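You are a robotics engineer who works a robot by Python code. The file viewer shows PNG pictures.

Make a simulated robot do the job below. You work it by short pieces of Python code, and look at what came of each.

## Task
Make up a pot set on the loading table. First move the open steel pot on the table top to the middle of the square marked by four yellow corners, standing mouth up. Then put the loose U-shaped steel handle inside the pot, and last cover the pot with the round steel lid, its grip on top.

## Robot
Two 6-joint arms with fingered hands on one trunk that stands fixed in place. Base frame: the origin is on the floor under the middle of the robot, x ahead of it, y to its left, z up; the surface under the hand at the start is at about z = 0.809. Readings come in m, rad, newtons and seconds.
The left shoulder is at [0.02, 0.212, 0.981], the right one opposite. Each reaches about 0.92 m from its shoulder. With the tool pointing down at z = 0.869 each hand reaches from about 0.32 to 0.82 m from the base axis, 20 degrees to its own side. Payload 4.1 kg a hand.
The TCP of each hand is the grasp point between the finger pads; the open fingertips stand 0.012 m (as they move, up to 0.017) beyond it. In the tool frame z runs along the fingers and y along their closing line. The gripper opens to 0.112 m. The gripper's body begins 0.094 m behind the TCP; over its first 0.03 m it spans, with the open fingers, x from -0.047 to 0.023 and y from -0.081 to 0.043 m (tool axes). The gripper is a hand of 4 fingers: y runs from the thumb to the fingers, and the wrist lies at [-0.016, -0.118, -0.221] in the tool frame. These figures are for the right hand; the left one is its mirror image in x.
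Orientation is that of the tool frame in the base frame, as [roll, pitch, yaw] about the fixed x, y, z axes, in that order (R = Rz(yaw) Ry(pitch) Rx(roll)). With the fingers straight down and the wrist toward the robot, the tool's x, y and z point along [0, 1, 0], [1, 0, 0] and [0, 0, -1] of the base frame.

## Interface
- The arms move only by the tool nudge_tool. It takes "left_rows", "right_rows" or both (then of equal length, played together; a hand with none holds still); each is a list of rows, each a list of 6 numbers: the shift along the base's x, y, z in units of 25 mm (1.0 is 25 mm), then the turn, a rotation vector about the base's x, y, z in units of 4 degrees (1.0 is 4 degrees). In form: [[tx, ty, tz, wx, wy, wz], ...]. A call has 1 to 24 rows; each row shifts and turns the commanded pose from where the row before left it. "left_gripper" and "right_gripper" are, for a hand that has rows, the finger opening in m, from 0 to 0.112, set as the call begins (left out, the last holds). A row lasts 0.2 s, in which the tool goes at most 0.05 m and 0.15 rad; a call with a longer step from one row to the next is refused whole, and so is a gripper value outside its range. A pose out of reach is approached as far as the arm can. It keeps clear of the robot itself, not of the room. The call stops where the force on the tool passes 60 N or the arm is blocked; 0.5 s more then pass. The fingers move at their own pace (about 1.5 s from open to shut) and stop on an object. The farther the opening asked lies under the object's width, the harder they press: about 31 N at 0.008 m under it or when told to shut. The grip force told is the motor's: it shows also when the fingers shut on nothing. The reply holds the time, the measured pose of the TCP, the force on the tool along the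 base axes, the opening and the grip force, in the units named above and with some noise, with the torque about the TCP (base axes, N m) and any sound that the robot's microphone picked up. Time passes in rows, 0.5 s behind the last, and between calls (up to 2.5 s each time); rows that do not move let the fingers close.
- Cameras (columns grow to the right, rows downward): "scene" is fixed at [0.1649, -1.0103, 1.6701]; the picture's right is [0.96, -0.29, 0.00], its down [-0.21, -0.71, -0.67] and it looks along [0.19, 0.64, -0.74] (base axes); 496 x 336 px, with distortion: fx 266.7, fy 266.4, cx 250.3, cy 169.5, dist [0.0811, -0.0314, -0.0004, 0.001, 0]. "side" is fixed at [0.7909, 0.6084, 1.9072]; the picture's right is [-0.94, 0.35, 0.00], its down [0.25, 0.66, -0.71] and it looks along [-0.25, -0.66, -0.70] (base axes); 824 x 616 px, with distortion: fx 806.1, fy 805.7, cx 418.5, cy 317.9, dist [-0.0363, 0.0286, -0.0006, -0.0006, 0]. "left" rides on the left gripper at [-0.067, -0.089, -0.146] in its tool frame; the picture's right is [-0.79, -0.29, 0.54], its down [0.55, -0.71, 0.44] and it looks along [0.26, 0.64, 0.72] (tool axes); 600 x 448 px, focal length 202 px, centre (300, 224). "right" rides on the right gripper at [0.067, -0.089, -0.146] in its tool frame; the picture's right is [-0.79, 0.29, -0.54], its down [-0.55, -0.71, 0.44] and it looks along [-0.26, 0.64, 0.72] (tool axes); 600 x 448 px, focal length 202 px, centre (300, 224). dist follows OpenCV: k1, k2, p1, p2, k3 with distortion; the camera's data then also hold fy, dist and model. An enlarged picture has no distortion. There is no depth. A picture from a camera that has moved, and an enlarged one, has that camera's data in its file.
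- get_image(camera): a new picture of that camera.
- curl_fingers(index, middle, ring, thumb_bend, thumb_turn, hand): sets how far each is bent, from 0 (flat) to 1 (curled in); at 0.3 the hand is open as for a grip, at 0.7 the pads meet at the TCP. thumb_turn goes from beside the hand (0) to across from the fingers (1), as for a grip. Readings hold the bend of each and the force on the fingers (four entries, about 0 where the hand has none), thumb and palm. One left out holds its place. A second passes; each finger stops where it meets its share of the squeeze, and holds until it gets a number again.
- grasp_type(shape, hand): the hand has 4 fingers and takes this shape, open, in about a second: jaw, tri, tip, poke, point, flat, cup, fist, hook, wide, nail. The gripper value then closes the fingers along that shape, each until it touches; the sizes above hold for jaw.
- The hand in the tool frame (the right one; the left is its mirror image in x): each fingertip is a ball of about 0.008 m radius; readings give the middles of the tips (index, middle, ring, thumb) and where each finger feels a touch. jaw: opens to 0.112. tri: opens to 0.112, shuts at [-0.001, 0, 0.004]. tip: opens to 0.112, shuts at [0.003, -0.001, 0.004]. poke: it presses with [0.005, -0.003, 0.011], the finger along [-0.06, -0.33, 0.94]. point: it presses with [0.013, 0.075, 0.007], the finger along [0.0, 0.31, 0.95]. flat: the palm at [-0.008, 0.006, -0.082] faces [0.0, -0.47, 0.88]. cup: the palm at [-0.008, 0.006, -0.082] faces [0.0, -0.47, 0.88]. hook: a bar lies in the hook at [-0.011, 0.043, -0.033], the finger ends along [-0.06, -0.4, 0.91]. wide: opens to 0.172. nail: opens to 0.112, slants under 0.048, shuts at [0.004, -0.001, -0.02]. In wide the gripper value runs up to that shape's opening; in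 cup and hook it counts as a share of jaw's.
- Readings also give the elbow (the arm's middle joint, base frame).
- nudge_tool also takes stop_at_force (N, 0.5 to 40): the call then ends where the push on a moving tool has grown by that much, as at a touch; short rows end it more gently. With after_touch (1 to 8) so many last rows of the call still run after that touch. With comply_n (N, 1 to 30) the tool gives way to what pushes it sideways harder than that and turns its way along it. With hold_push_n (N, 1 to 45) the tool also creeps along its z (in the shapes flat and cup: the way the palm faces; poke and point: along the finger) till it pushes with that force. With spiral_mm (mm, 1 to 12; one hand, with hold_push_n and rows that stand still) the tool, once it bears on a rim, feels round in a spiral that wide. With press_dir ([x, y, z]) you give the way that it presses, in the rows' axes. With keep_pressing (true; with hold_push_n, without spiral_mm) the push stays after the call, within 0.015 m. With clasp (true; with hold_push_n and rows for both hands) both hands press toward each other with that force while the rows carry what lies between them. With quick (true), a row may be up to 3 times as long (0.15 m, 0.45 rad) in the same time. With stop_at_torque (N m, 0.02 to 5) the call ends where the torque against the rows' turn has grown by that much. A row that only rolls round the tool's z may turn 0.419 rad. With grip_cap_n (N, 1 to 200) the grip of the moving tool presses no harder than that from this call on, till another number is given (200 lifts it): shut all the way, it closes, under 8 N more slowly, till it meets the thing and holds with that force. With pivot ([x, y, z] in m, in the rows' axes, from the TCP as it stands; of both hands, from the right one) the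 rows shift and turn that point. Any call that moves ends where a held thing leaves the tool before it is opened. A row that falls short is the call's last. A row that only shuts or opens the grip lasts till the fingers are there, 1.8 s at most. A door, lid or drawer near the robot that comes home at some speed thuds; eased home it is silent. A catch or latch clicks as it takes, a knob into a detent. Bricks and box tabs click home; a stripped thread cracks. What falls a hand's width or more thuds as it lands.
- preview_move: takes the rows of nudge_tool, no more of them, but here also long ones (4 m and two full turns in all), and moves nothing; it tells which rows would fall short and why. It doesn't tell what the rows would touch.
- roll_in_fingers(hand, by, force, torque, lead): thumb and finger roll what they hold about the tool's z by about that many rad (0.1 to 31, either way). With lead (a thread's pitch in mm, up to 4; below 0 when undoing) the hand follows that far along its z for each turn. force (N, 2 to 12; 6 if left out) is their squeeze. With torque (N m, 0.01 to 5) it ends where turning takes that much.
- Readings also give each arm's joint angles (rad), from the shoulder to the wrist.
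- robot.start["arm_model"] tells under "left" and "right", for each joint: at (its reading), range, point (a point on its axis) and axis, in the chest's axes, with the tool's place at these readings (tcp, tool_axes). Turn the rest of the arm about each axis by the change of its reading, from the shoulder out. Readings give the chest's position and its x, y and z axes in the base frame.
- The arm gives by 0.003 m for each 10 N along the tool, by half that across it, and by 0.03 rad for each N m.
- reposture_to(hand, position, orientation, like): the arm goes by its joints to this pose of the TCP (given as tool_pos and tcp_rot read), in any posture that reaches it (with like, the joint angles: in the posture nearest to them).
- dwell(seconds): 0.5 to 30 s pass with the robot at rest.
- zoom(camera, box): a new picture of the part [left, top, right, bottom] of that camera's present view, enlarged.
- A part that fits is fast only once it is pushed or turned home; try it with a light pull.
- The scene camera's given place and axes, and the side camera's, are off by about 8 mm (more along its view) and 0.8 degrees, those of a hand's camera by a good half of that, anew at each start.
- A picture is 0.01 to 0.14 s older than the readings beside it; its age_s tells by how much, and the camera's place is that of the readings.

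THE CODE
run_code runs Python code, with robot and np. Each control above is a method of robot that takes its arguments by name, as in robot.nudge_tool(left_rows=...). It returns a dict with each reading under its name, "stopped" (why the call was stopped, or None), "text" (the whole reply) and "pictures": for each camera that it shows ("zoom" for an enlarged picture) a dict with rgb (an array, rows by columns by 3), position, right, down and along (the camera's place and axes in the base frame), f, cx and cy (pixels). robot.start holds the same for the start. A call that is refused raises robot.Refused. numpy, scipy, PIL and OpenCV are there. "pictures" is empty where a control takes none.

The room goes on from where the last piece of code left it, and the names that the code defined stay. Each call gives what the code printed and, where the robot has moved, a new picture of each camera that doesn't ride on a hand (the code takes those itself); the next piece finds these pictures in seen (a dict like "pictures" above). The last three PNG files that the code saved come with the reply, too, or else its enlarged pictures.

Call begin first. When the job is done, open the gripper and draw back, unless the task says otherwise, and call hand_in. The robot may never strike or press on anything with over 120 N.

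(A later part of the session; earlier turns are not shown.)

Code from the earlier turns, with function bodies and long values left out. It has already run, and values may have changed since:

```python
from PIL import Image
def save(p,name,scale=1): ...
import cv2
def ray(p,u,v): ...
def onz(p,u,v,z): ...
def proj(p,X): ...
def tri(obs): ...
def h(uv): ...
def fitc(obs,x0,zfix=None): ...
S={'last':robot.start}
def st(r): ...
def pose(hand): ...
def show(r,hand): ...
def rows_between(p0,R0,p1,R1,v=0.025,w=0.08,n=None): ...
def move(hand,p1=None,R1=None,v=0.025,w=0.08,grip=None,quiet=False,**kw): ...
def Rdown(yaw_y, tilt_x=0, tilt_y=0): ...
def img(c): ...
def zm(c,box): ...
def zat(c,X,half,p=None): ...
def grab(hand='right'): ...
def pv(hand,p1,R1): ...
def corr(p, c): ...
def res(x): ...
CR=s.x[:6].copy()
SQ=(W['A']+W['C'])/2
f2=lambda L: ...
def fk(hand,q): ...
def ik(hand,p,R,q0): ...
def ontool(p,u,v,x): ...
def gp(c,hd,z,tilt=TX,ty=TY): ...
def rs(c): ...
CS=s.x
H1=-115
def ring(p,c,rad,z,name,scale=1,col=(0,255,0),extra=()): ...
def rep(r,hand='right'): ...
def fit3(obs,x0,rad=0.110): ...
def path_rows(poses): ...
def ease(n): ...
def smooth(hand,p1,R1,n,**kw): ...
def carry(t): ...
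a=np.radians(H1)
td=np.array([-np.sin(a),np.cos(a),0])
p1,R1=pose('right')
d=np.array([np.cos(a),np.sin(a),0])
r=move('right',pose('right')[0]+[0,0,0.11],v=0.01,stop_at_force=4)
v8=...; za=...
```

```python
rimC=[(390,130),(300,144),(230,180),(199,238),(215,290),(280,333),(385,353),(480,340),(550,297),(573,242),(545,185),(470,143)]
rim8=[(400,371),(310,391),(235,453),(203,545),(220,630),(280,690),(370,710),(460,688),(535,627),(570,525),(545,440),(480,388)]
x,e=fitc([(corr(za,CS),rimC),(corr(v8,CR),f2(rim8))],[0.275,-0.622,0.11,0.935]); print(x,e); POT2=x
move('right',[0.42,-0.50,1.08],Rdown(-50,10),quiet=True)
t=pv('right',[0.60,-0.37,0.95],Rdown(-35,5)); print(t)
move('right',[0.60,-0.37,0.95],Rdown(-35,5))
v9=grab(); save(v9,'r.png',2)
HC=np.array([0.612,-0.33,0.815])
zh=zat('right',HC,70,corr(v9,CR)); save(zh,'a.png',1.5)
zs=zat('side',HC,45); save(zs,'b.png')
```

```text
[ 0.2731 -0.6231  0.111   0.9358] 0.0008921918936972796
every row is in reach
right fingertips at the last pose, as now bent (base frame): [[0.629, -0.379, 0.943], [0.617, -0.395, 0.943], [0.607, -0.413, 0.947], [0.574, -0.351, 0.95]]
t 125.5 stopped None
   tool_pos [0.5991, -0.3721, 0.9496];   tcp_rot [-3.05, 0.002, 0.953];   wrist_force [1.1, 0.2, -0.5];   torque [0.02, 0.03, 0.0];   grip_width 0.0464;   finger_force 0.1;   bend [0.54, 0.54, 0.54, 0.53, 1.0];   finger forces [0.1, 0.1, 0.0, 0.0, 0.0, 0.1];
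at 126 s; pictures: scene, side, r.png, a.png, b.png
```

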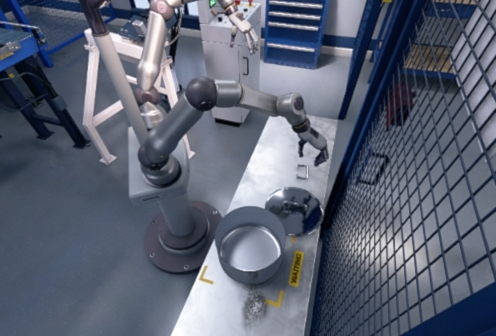

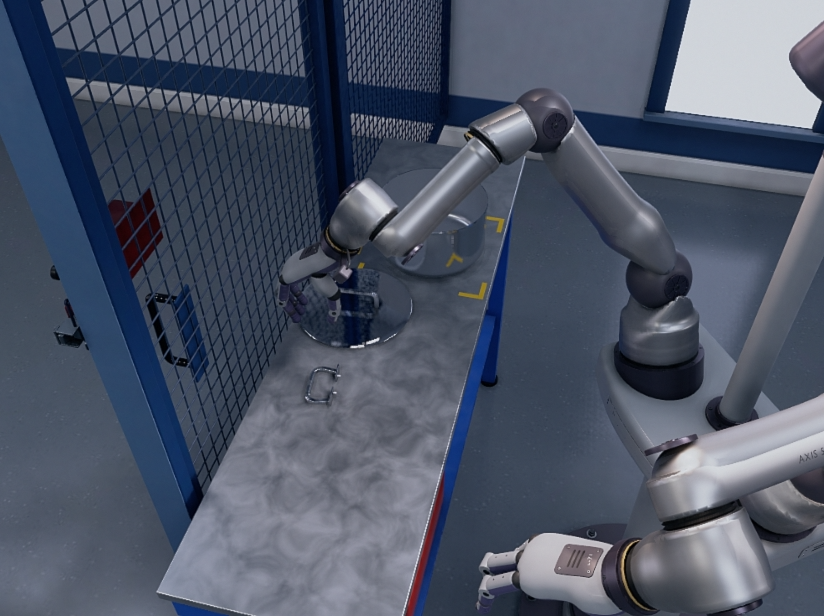

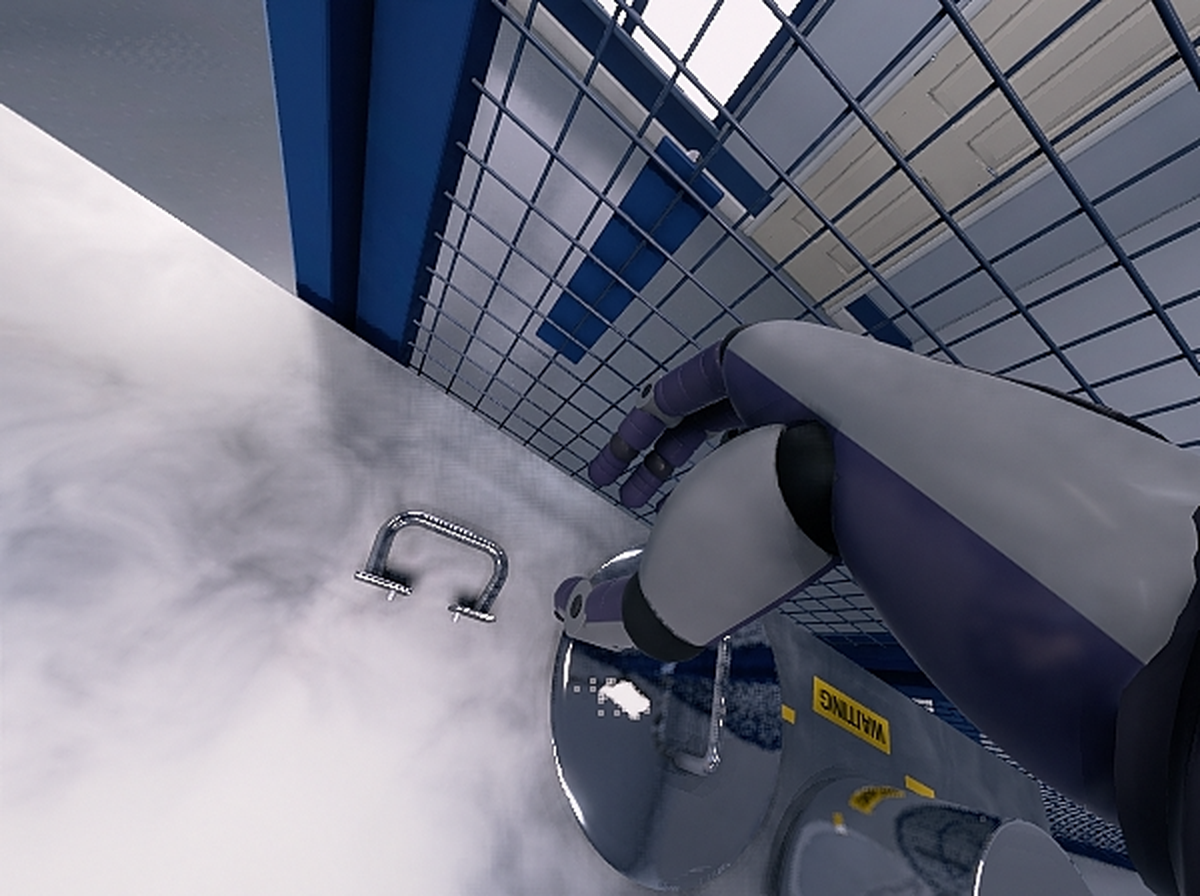

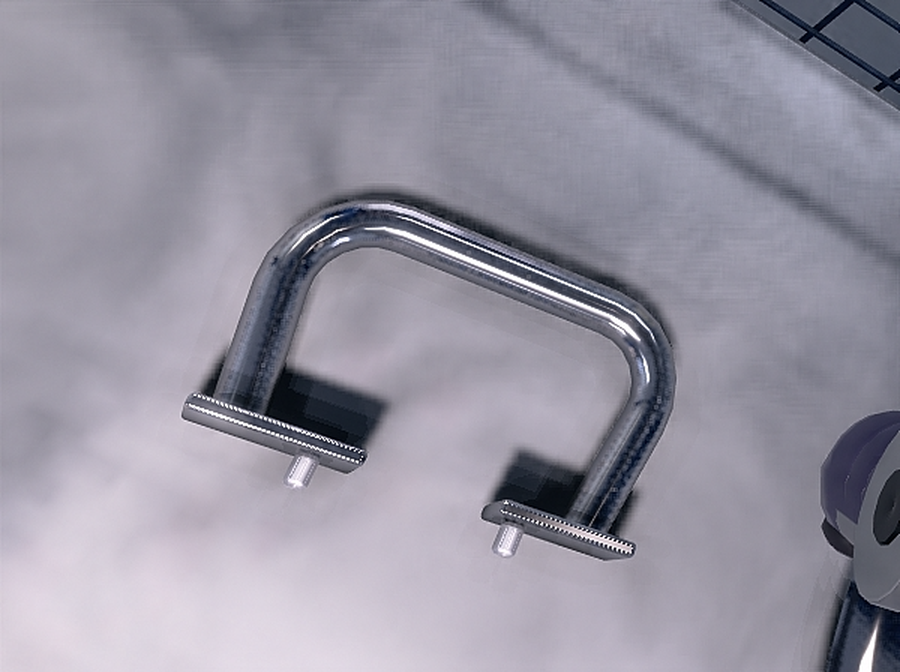

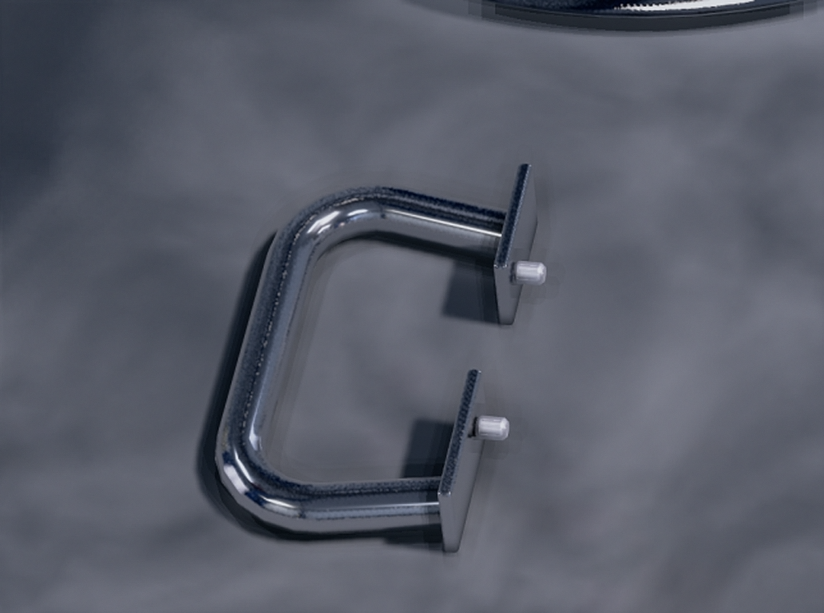

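```python
ZH=corr(zh,CR); ZS=corr(zs,CS); g=lambda u,v:((u+.5)/1.5-.5,(v+.5)/1.5-.5)
print('pin +s',tri([(ZH,*g(295,484)),(ZS,506,428)])); print('pin -s',tri([(ZH,*g(503,554)),(ZS,543,272)]))
print('plate top +s outer',tri([(ZH,*g(190,398)),(ZS,444,490)]),'\ninner',tri([(ZH,*g(364,457)),(ZS,474,371)]))
print('plate top -s inner',tri([(ZH,*g(502,506)),(ZS,501,263)]),'\nouter',tri([(ZH,*g(633,549)),(ZS,526,165)]))
for z in (0.814,0.816):
    b1=onz(ZH,*g(400,226),z); b2=onz(ZH,*g(600,303),z); print(z,b1,b2,np.degrees(np.arctan2(*(b1-b2)[1::-1])), onz(ZS,243,420,z),onz(ZS,291,255,z))
    print(' thick',np.linalg.norm(onz(ZH,*g(508,243),z)-onz(ZH,*g(492,285),z)))
print('legs',onz(ZH,*g(262,335),0.817),onz(ZH,*g(628,460),0.817))
```

```text
pin +s (array([ 0.5888, -0.3005,  0.8186]), [np.float64(0.0002386134002316262), np.float64(0.00023861340023159224)])
pin -s (array([ 0.57  , -0.3358,  0.819 ]), [np.float64(0.0001192761121567199), np.float64(0.00011927611215695193)])
plate top +s outer (array([ 0.6057, -0.2837,  0.8261]), [np.float64(8.241607535677473e-05), np.float64(8.241607535640341e-05)]) 
inner (array([ 0.5913, -0.3112,  0.8248]), [np.float64(0.00013899223510238849), np.float64(0.00013899223510265452)])
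plate top -s inner (array([ 0.5785, -0.3345,  0.8265]), [np.float64(0.0001448292827914964), np.float64(0.000144829282791344)]) 
outer (array([ 0.566 , -0.3589,  0.825 ]), [np.float64(0.000314173937637793), np.float64(0.00031417393763753505)])
0.814 [ 0.6362 -0.3208  0.814 ] [ 0.6164 -0.3602  0.814 ] 63.28732396459608 [ 0.6344 -0.3246  0.814 ] [ 0.6138 -0.3625  0.814 ]
 thick 0.00934766700596041
0.816 [ 0.6358 -0.3205  0.816 ] [ 0.6161 -0.3596  0.816 ] 63.28732396459606 [ 0.6347 -0.3229  0.816 ] [ 0.6142 -0.3607  0.816 ]
 thick 0.009281654873197596
legs [ 0.6167 -0.2955  0.817 ] [ 0.5833 -0.3622  0.817 ]
at 126 s; pictures: none, as the robot has not moved
```

```python
BAR=np.array([0.6255,-0.3417,0.8135]); HH=-26.7
r=st(robot.grasp_type(shape='tri',hand='right'))
Rh=Rdown(HH,-2)
r=move('right',BAR+[0,0,0.10],Rh,grip=0.028); 
r=move('right',BAR+[0,0,0.035],Rh,v=0.01,stop_at_force=3); print(r['right_fingertips'])
v=grab(); zh=zat('right',BAR,70,corr(v,CR)); 
def mark(p,pts,name,scale=1):
    im=np.ascontiguousarray(cv2.resize(p['rgb'],None,fx=scale,fy=scale,interpolation=cv2.INTER_CUBIC))
    for u,v in proj(p,np.array(pts)): cv2.circle(im,(int(round((u+.5)*scale-.5)),int(round((v+.5)*scale-.5))),3,(0,255,0),-1)
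    Image.fromarray(im).save(name)
p1,R1=pose('right'); tips=[p1+R1@np.array(t) for t in r['right_fingertips']]
bd=np.array([np.cos(np.radians(HH+90)),np.sin(np.radians(HH+90)),0])
pts=tips+[BAR,BAR+0.025*bd,BAR-0.025*bd]
mark(corr(zh,CR),pts,'a.png',1.5); zs=zat('side',BAR+[0,0,0.02],55); mark(corr(zs,CS),pts,'b.png'); print(tips)
```

```text
t 128.1 stopped None
   tool_pos [0.6244, -0.3412, 0.9144];   tcp_rot [3.101, 0.0, 1.105];   wrist_force [0.3, -0.6, 0.4];   torque [-0.02, 0.03, -0.03];   grip_width 0.0425;   finger_force 0.1;   bend [0.56, 0.54, 0.93, 0.5, 1.0];   finger forces [0.0, 0.0, 0.1, 0.0, 0.1, 0.0];
t 131.3 stopped None
   tool_pos [0.6271, -0.3394, 0.8489];   tcp_rot [3.113, -0.003, 1.103];   wrist_force [-0.2, 0.6, 0.3];   torque [0.01, 0.01, 0.01];   grip_width 0.0273;   finger_force 0.2;   bend [0.6, 0.6, 0.94, 0.6, 1.0];   finger forces [0.0, 0.0, 0.1, 0.0, 0.0, 0.1];
[[0.0078, 0.0204, 0.0038], [-0.0107, 0.022, 0.004], [-0.0271, -0.022, -0.0451], [-0.0005, -0.0228, 0.0026]]
[array([ 0.6489, -0.3417,  0.8459]), array([ 0.642 , -0.359 ,  0.8457]), array([ 0.5941, -0.3534,  0.8935]), array([ 0.6066, -0.3297,  0.8458])]
at 132 s; pictures: scene, side, a.png, b.png
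```

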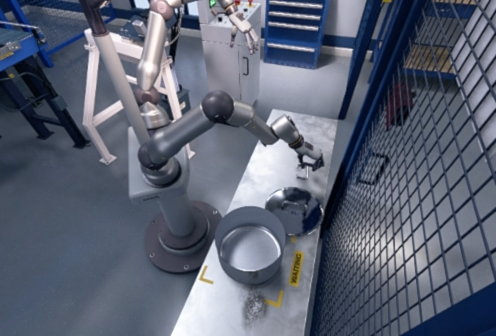

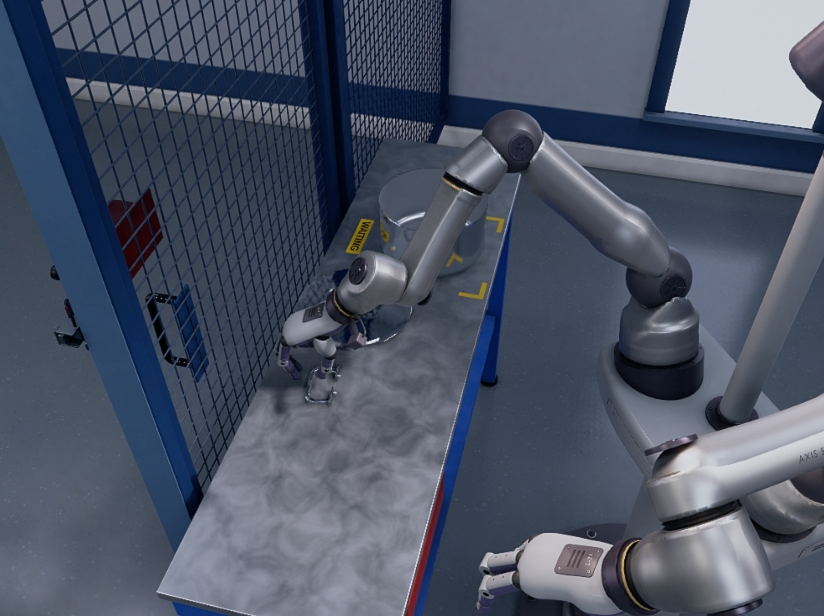

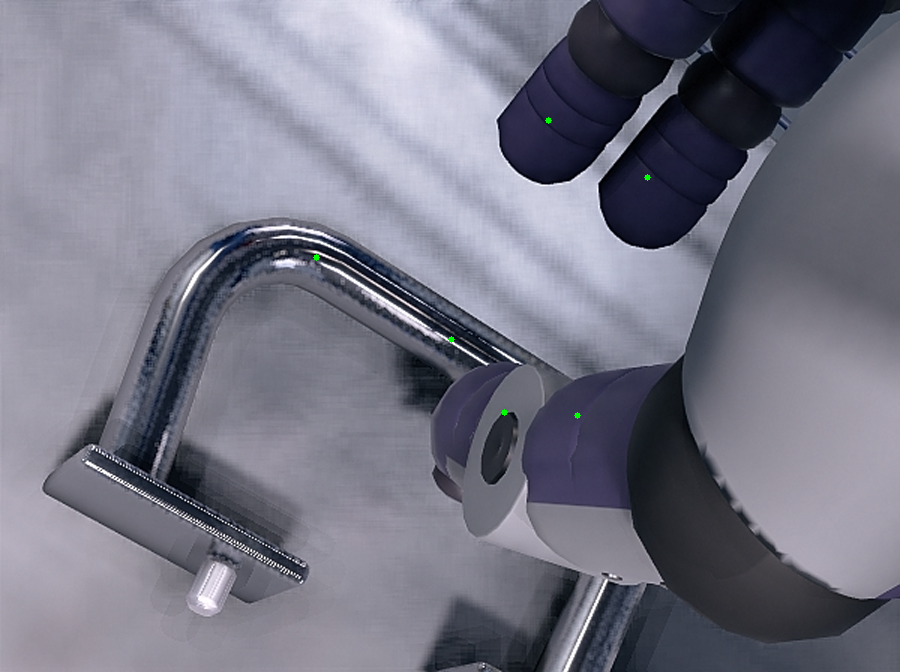

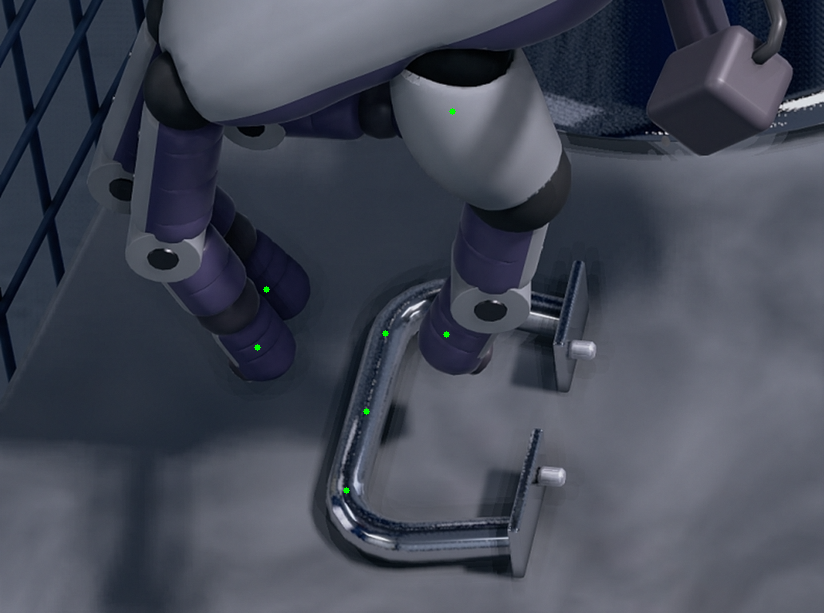

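```python
p1,R1=pose('right')
r=move('right',[BAR[0],BAR[1],0.832],Rh,v=0.005,stop_at_force=2.5)
if not r['stopped']:
    r=st(robot.nudge_tool(right_rows=[[0,0,-0.05,0,0,0]]*14,stop_at_force=2.5)); rep(r)
r=st(robot.dwell(seconds=0.5)); rep(r)
v=img('right'); zh=zat('right',BAR,70,corr(v,CR)); save(zh,'a.png',1.5); zs=zat('side',BAR+[0,0,0.02],55); save(zs,'b.png')
```

```text
t 133.2 stopped None
   tool_pos [0.625, -0.3417, 0.8308];   tcp_rot [3.105, 0.003, 1.105];   wrist_force [0.4, 0.1, 1.0];   torque [0.02, -0.02, 0.01];   grip_width 0.0273;   finger_force 0.1;   bend [0.6, 0.6, 0.94, 0.6, 1.0];   finger forces [0.0, 0.0, 0.1, 0.1, 0.0, 0.0];
135.5 stopped in row 9 (right hand): the force on the tool changed by as much as was asked; the commanded pose now lies on the row's line, as far along as the tool got [0.626, -0.3409, 0.8231] [3.106, 0.002, 1.108] F [0.2, -0.3, 1.6] T [-0.03, 0.0, -0.01] w 0.0279 [0.0, 0.0, 0.1, 0.0, 0.3, 0.0] 
     [None, None, None, [0.0039, -0.0257, 0.0137]] []
136.0 None [0.626, -0.3409, 0.8231] [3.106, 0.002, 1.108] F [-0.05, 0.06, 0.44] T [-0.01, 0.0, -0.01] w 0.0279 [0.1, 0.1, 0.1, 0.1, 0.3, 0.1] 
     None []
at 136 s; pictures: scene, side, a.png, b.png
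```

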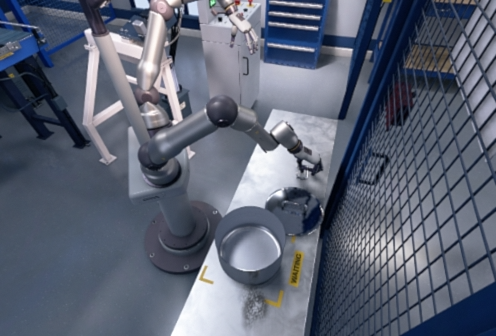

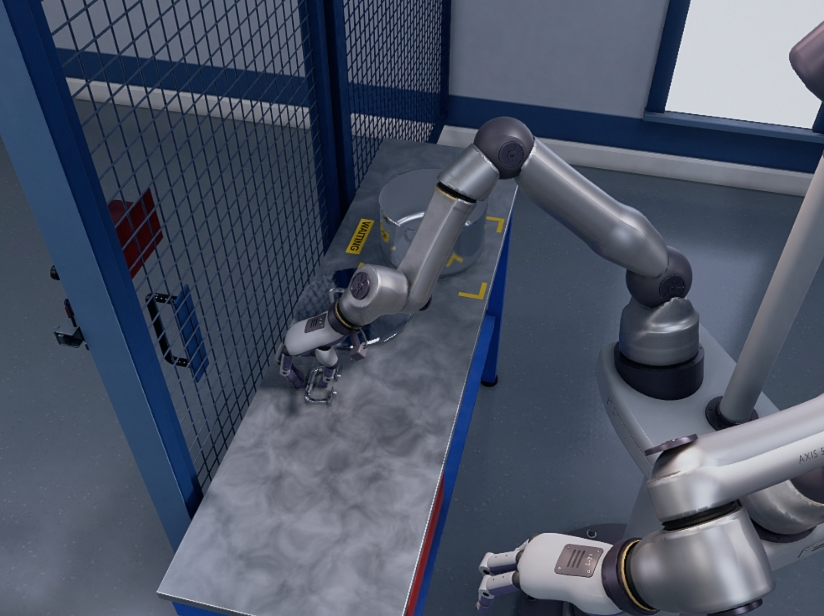

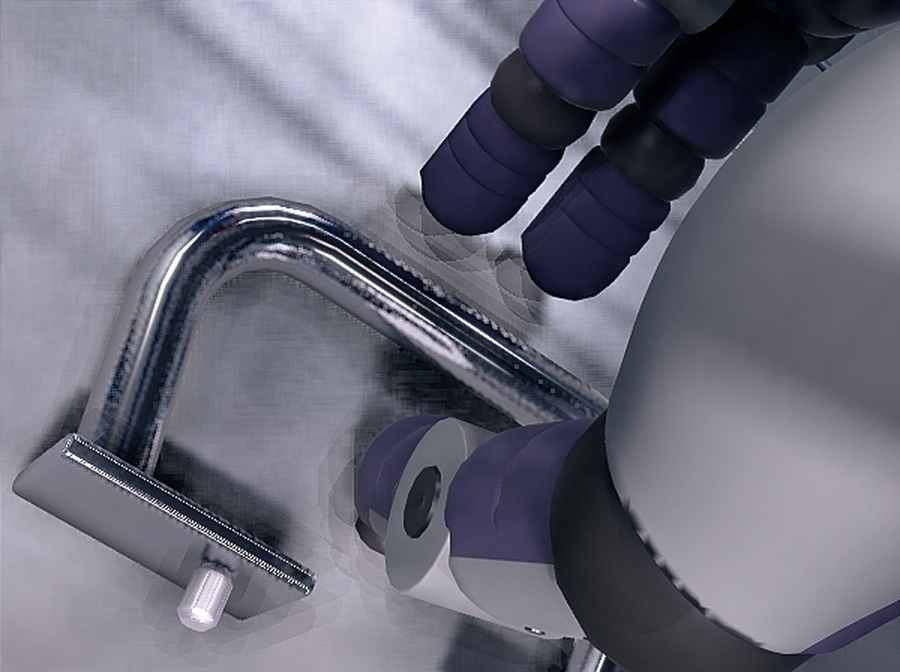

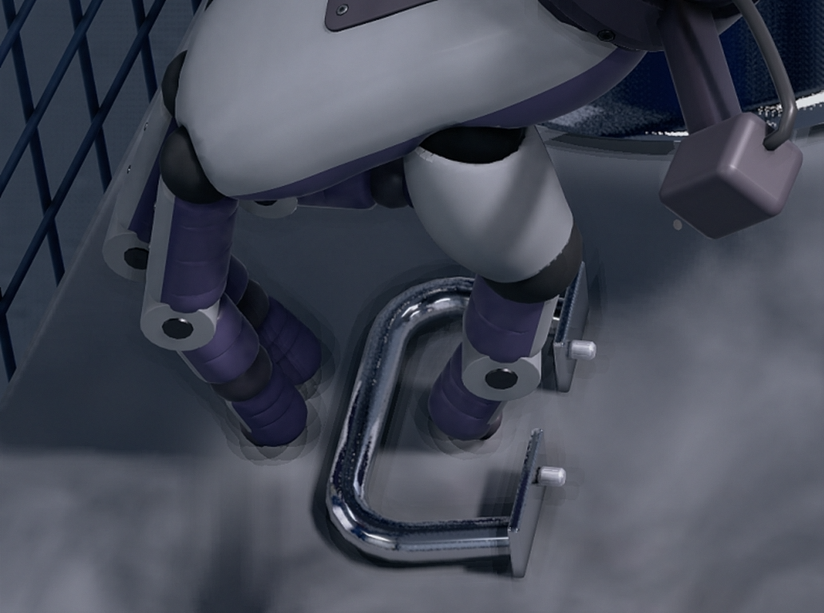

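```python
r=st(robot.nudge_tool(right_rows=[[0]*6]*8,right_gripper=0.0,grip_cap_n=14)); rep(r); print(r['right_finger_force'],r['right_fingertips'])
r=st(robot.nudge_tool(right_rows=[[0,0,0.1,0,0,0]]*5+[[0]*6]*4)); rep(r); print(r['right_finger_force'],r['right_fingertips'])
v=img('right'); zh=zat('right',BAR,70,corr(v,CR)); save(zh,'a.png',1.5); zs=zat('side',BAR+[0,0,0.02],55); save(zs,'b.png')
```

```text
138.8 None [0.6257, -0.3414, 0.8247] [3.105, 0.005, 1.107] F [-0.1, 0.13, 1.54] T [-0.04, -0.01, 0.03] w 0.001 [2.8, 2.5, 0.1, 0.0, 5.4, 0.0] 
     [[0.0071, 0.0029, 0.0079], [-0.0115, 0.0017, 0.0074], None, [-0.0007, -0.0054, 0.0067]] []
5.3 [[0.0073, 0.008, 0.0052], [-0.0104, 0.0071, 0.0042], [-0.0269, -0.0231, -0.0528], [-0.0005, -0.0094, 0.0028]]
140.0 stopped in row 5 (right hand): the held thing left the tool; the commanded pose is now the measured one [0.6247, -0.3419, 0.8299] [3.105, 0.004, 1.108] F [0.3, -1.1, 0.0] T [0.04, 0.01, -0.01] w 0.0 [0.1, 0.1, 0.0, 0.0, 0.1, 0.0] 
     None []
10.8 [[0.0057, 0.0067, 0.0035], [-0.0106, 0.0031, 0.0014], [-0.0275, -0.023, -0.0581], [0.0, -0.0052, 0.0024]]
at 140 s; pictures: scene, side, a.png, b.png
```

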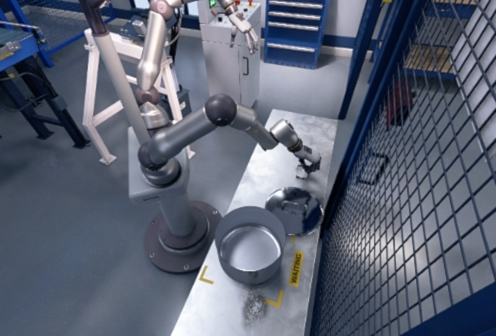

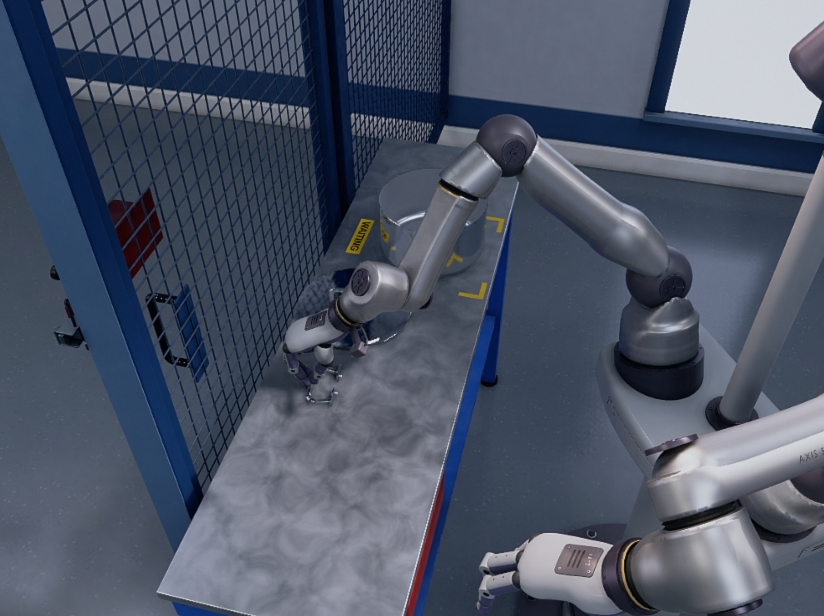

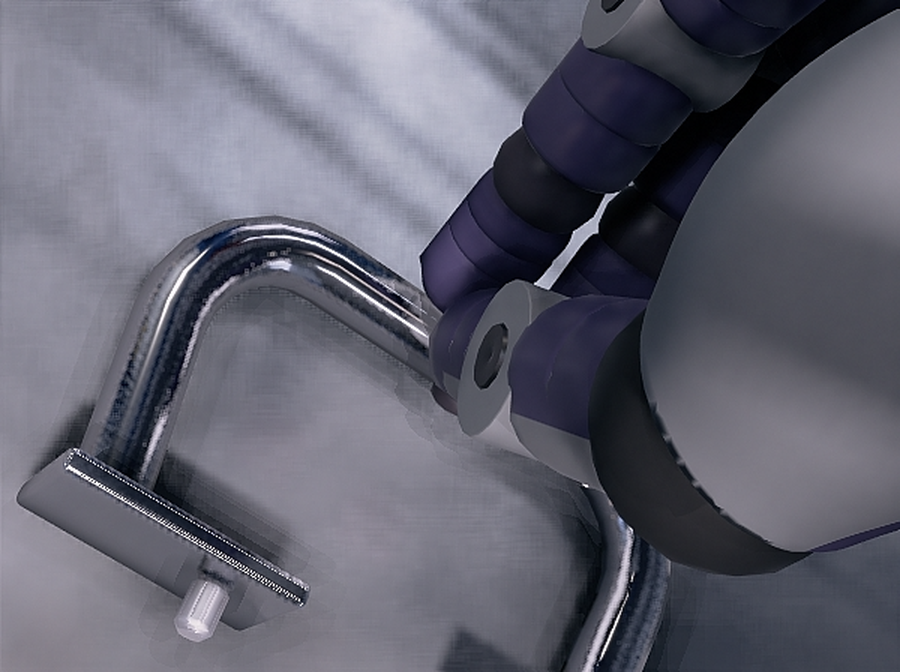

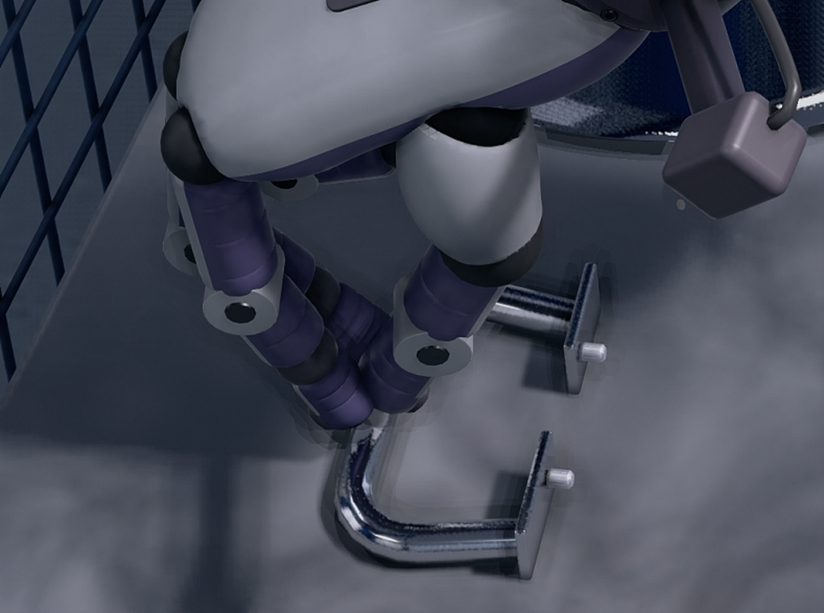

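```python
r=move('right',pose('right')[0]+[0,0,0.03],v=0.01,quiet=True)
r=st(robot.grasp_type(shape='nail',hand='right'))
r=st(robot.nudge_tool(right_rows=[[0]*6]*6,right_gripper=0.021)); rep(r); print(r['right_fingertips'])
v=img('right'); zh=zat('right',BAR,70,corr(v,CR)); zs=zat('side',BAR+[0,0,0.02],55)
p1,R1=pose('right'); tips=[p1+R1@np.array(t) for t in r['right_fingertips']]
pts=tips+[BAR,BAR+0.025*bd,BAR-0.025*bd]
mark(corr(zh,CR),pts,'a.png',1.5); mark(corr(zs,CS),pts,'b.png'); print(tips)
```

```text
145.1 None [0.6242, -0.341, 0.8611] [3.105, 0.004, 1.108] F [-0.04, 0.1, 0.05] T [0.01, 0.01, 0.0] w 0.0208 [0.0, 0.0, 0.1, 0.0, 0.0, 0.0] 
     None []
[[0.0077, 0.0164, -0.0196], [-0.0108, -0.0155, -0.0355], [-0.0275, -0.0211, -0.0456], [0.0013, -0.0195, -0.0202]]
[array([ 0.6417, -0.341 ,  0.8813]), array([ 0.6044, -0.343 ,  0.8961]), array([ 0.5916, -0.3553,  0.906 ]), array([ 0.6067, -0.3307,  0.8806])]
at 145 s; pictures: scene, side, a.png, b.png
```

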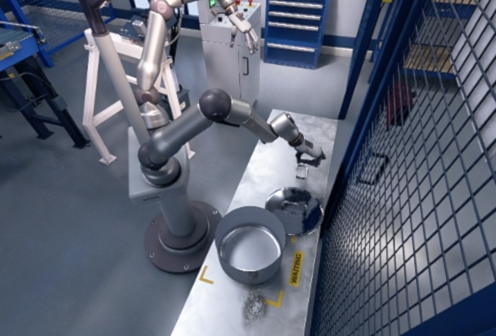

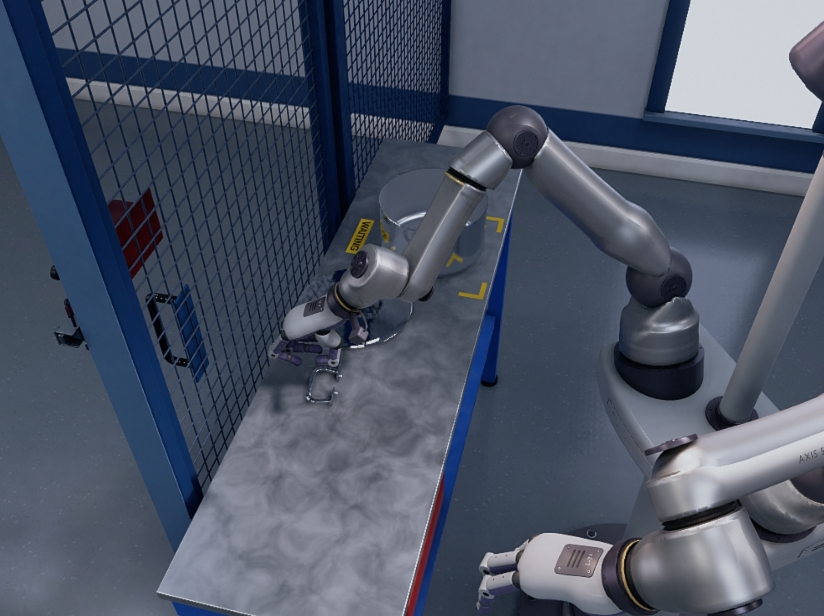

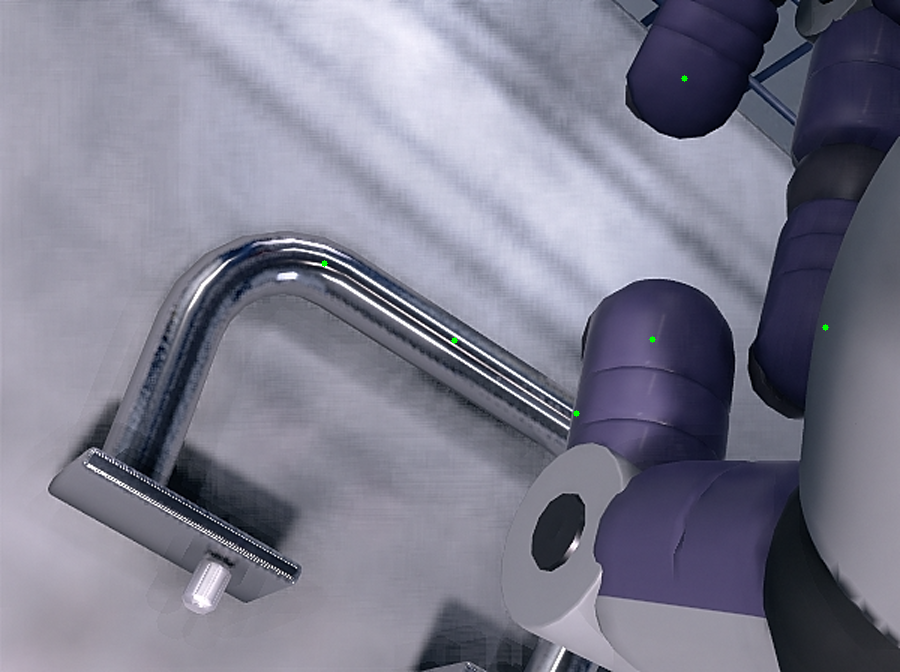

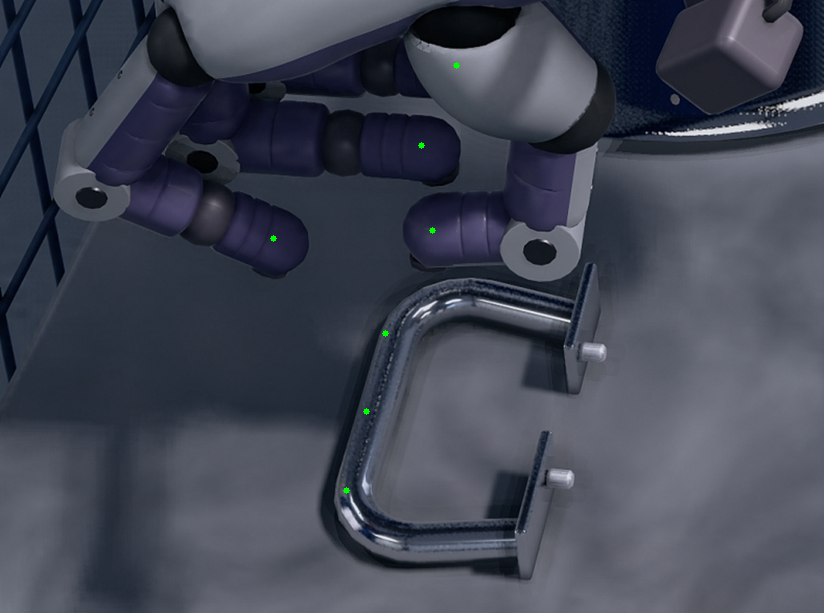

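```python
ZH=corr(zh,CR); ZS=corr(zs,CS)
a1=tri([(ZH,*g(88,455)),(ZS,517,527)]); a2=tri([(ZH,*g(296,572)),(ZS,547,433)]); print(a1,a2)
print('legs',onz(ZH,*g(157,400),0.816),onz(ZS,470,540,0.816),onz(ZS,530,307,0.816), onz(ZS,570,345,0.826),onz(ZS,591,265,0.826))
qq=S['last']['right_joint angles']
for ty in (0,5):
  for hd in (-26,-60,-90,-117):
    qq,e=ik('right',np.array([0.603,-0.33,0.823]),Rdown(hd,0,ty),qq); print(ty,hd,qq.round(2),round(e,4))
for hd in (-117,-100,-80,-60):
    qq,e=ik('right',np.array([0.273,-0.623,0.826]),Rdown(hd,0,0),qq); print('pot',hd,qq.round(2),round(e,4))
```

```text
(array([ 0.6048, -0.2823,  0.8274]), [np.float64(0.00014476636723184829), np.float64(0.00014476636723168704)]) (array([ 0.5899, -0.3096,  0.8253]), [np.float64(0.000585046931959069), np.float64(0.0005850469319590481)])
legs [ 0.6143 -0.2936  0.816 ] [ 0.6142 -0.2921  0.816 ] [ 0.5795 -0.3572  0.816 ] [ 0.5763 -0.3331  0.826 ] [ 0.5638 -0.356   0.826 ]
0 -26 [ 0.17  0.63  0.    1.97 -2.    0.48  2.04] 0.0
0 -60 [-0.01  0.73  0.    1.84 -1.5   0.88  2.22] 0.0
0 -90 [-0.09  0.88  0.    1.53 -1.11  1.21  2.35] 0.0
0 -117 [-0.09  1.06  0.    1.11 -0.85  1.54  2.48] 0.0
5 -26 [ 0.23  0.61  0.    1.98 -2.14  0.39  2.19] 0.0
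5 -60 [ 0.03  0.7   0.    1.92 -1.62  0.8   2.37] 0.0
5 -90 [-0.08  0.84  0.    1.65 -1.2   1.13  2.5 ] 0.0
5 -117 [-0.1   1.    0.    1.26 -0.9   1.44  2.62] 0.0
pot -117 [ 0.71  0.32  0.    2.23 -1.48  0.88  2.59] 0.0
pot -100 [ 0.82  0.26  0.    2.33 -1.82  0.73  2.56] 0.0
pot -80 [ 1.    0.21  0.    2.36 -2.32  0.52  2.58] 0.0
pot -60 [ 1.18  0.2   0.    2.23 -3.1   0.25  2.9 ] 0.0
at 145 s; pictures: none, as the robot has not moved
```

```python
HG=np.array([0.6036,-0.3292]); Rg=Rdown(-117.5,-1.5,0)
move('right',[0.60,-0.33,0.93],v=0.02,quiet=True)
r=st(robot.grasp_type(shape='tri',hand='right'))
print(pv('right',np.r_[HG,0.92],Rg))
r=move('right',np.r_[HG,0.92],Rg,w=0.09,grip=0.10,grip_cap_n=200)
r=move('right',np.r_[HG,0.845],Rg,v=0.01,stop_at_force=3); print(r['right_fingertips'])
p1,R1=pose('right'); tips=[p1+R1@np.array(t) for t in r['right_fingertips']]; print(tips)
pts=[np.r_[tips[i][:2],0.817] for i in (0,1,3)]
v=img('right'); zh=zat('right',np.r_[HG,0.82],100,corr(v,CR)); zs=zat('side',np.r_[HG,0.83],65); zb=zat('scene',np.r_[HG,0.84],35)
mark(corr(zh,CR),pts,'a.png',1.5); mark(corr(zs,CS),pts,'b.png'); save(zb,'c.png',1.5)
```

```text
every row is in reach
right fingertips at the last pose, as now bent (base frame): [[0.585, -0.391, 0.916], [0.565, -0.38, 0.916], [0.59, -0.297, 0.963], [0.633, -0.273, 0.915]]
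t 151.5 stopped None
   tool_pos [0.6031, -0.3307, 0.9173];   tcp_rot [3.117, -0.005, -0.484];   wrist_force [1.0, -1.1, 0.1];   torque [-0.01, 0.03, 0.0];   grip_width 0.101;   finger_force 0.1;   bend [0.34, 0.34, 0.94, 0.34, 0.98];   finger forces [0.0, 0.1, 0.0, 0.1, 0.0, 0.0];
t 154.8 stopped None
   tool_pos [0.6035, -0.3265, 0.848];   tcp_rot [3.113, 0.004, -0.481];   wrist_force [-1.0, 0.2, 0.0];   torque [-0.01, 0.04, 0.02];   grip_width 0.101;   finger_force 0.1;   bend [0.34, 0.34, 0.94, 0.34, 0.98];   finger forces [0.0, 0.1, 0.0, 0.1, 0.1, 0.0];
[[0.0111, 0.058, 0.0049], [-0.011, 0.058, 0.0033], [-0.0275, -0.0211, -0.0456], [0.0005, -0.0586, 0.003]]
[array([ 0.5864, -0.3832,  0.8447]), array([ 0.5669, -0.3729,  0.8464]), array([ 0.5896, -0.294 ,  0.8931]), array([ 0.631 , -0.2749,  0.8433])]
at 155 s; pictures: scene, side, a.png, b.png, c.png
```

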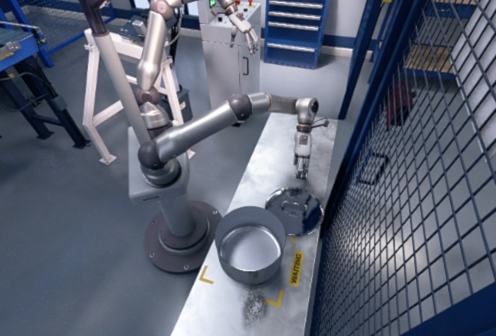

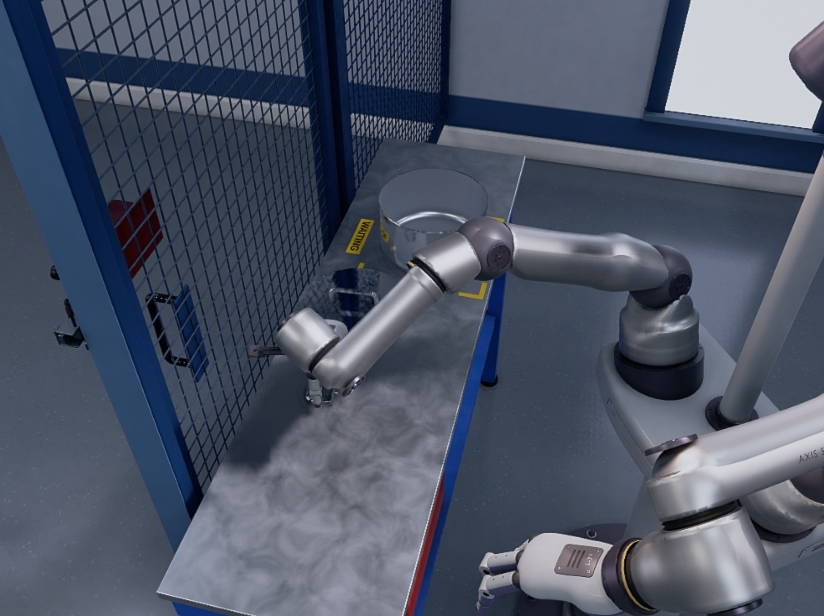

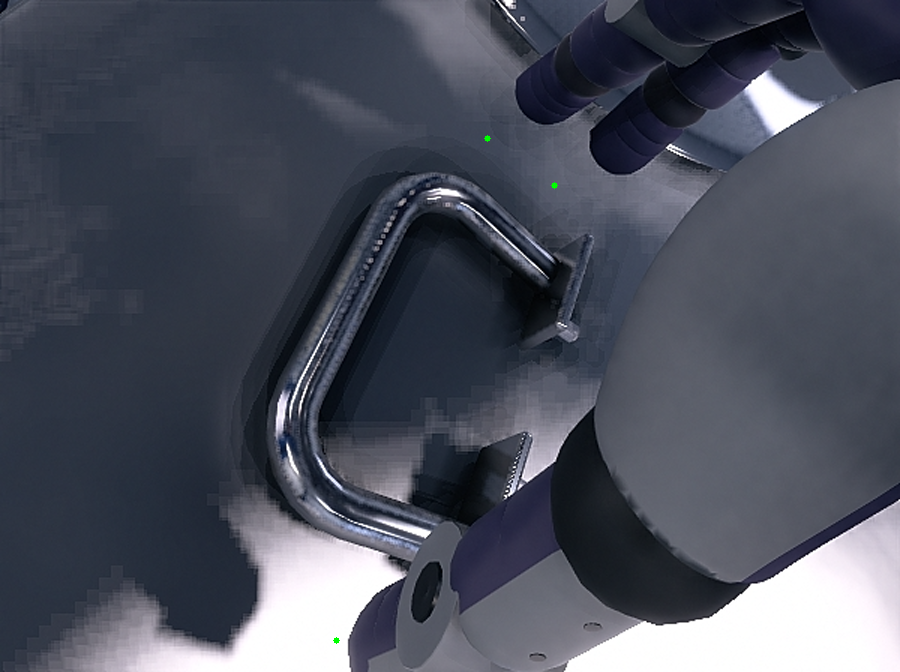

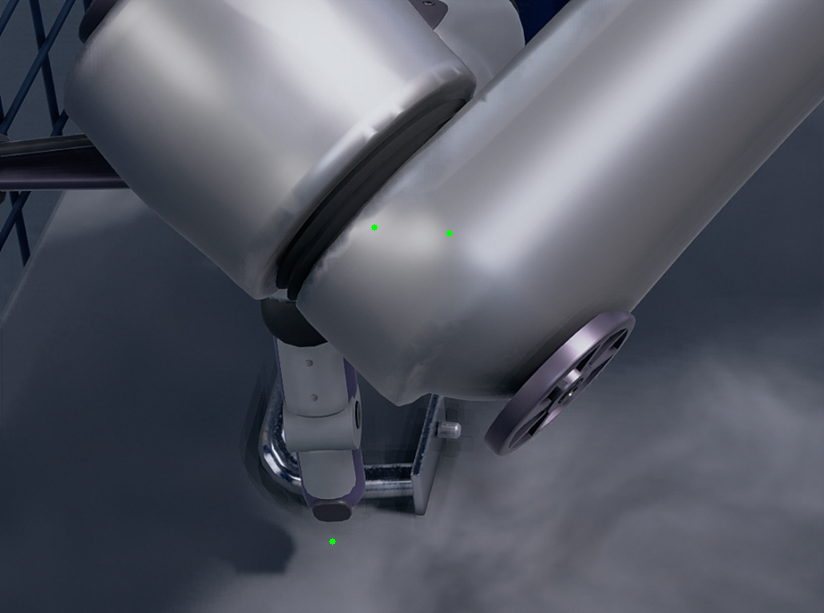

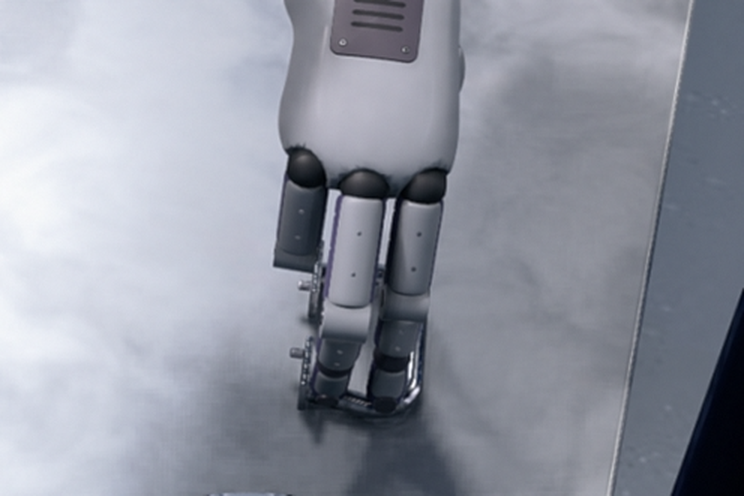

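```python
ZH=corr(zh,CR); n2=np.array([0.886,-0.463,0])
for uv in [(588,237),(568,328),(526,434)]: X=onz(ZH,*g(*uv),0.826); print(X,X@n2)
print([t@n2 for t in tips])
r=move('right',[HG[0]-0.0005,HG[1]+0.001,0.829],Rg,v=0.005,stop_at_force=2.5)
if not r['stopped']:
    r=st(robot.nudge_tool(right_rows=[[0,0,-0.05,0,0,0]]*12,stop_at_force=3)); rep(r)
r=st(robot.nudge_tool(right_rows=[[0]*6]*8,right_gripper=0.06,grip_cap_n=12)); rep(r); print(r['right_finger_force'],r['right_fingertips'])
v=img('right'); zh=zat('right',np.r_[HG,0.82],100,corr(v,CR)); save(zh,'a.png',1.5); zb=zat('scene',np.r_[HG,0.84],35); save(zb,'c.png',1.5)
```

```text
[ 0.5659 -0.3548  0.826 ] 0.6657046702440362
[ 0.5764 -0.3312  0.826 ] 0.6640656790573213
[ 0.5917 -0.3078  0.826 ] 0.666705066468357
[np.float64(0.6969854645230892), np.float64(0.6748990328996081), np.float64(0.658547159593731), np.float64(0.6863199089712039)]
t 156.3 stopped None
   tool_pos [0.6038, -0.331, 0.8284];   tcp_rot [3.116, -0.002, -0.474];   wrist_force [-0.4, 0.1, -1.0];   torque [0.0, 0.01, 0.05];   grip_width 0.101;   finger_force 0.1;   bend [0.34, 0.34, 0.94, 0.34, 0.98];   finger forces [0.0, 0.2, 0.1, 0.1, 0.0, 0.0];
158.4 stopped in row 8 (right hand): the force on the tool changed by as much as was asked; the commanded pose now lies on the row's line, as far along as the tool got [0.6044, -0.3304, 0.8215] [3.116, 0.0, -0.476] F [0.2, -0.3, 0.5] T [0.06, -0.01, 0.0] w 0.0995 [0.1, 0.0, 0.0, 0.0, 1.0, 0.0] 
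     [None, None, None, [0.0008, -0.0587, 0.0103]] []
160.8 None [0.6048, -0.3315, 0.8223] [3.116, -0.001, -0.476] F [0.24, 0.33, 3.39] T [0.1, -0.05, 0.0] w 0.0788 [1.9, 1.8, 0.0, 0.0, 6.5, 0.1] 
     [[0.0089, 0.0435, 0.008], [-0.0103, 0.0394, 0.007], None, [0.0021, -0.0476, 0.0082]] []
5.3 [[0.0101, 0.0474, 0.0038], [-0.0107, 0.0448, 0.0042], [-0.027, -0.0235, -0.0553], [0.0001, -0.049, 0.0032]]
at 161 s; pictures: scene, side, a.png, c.png
```

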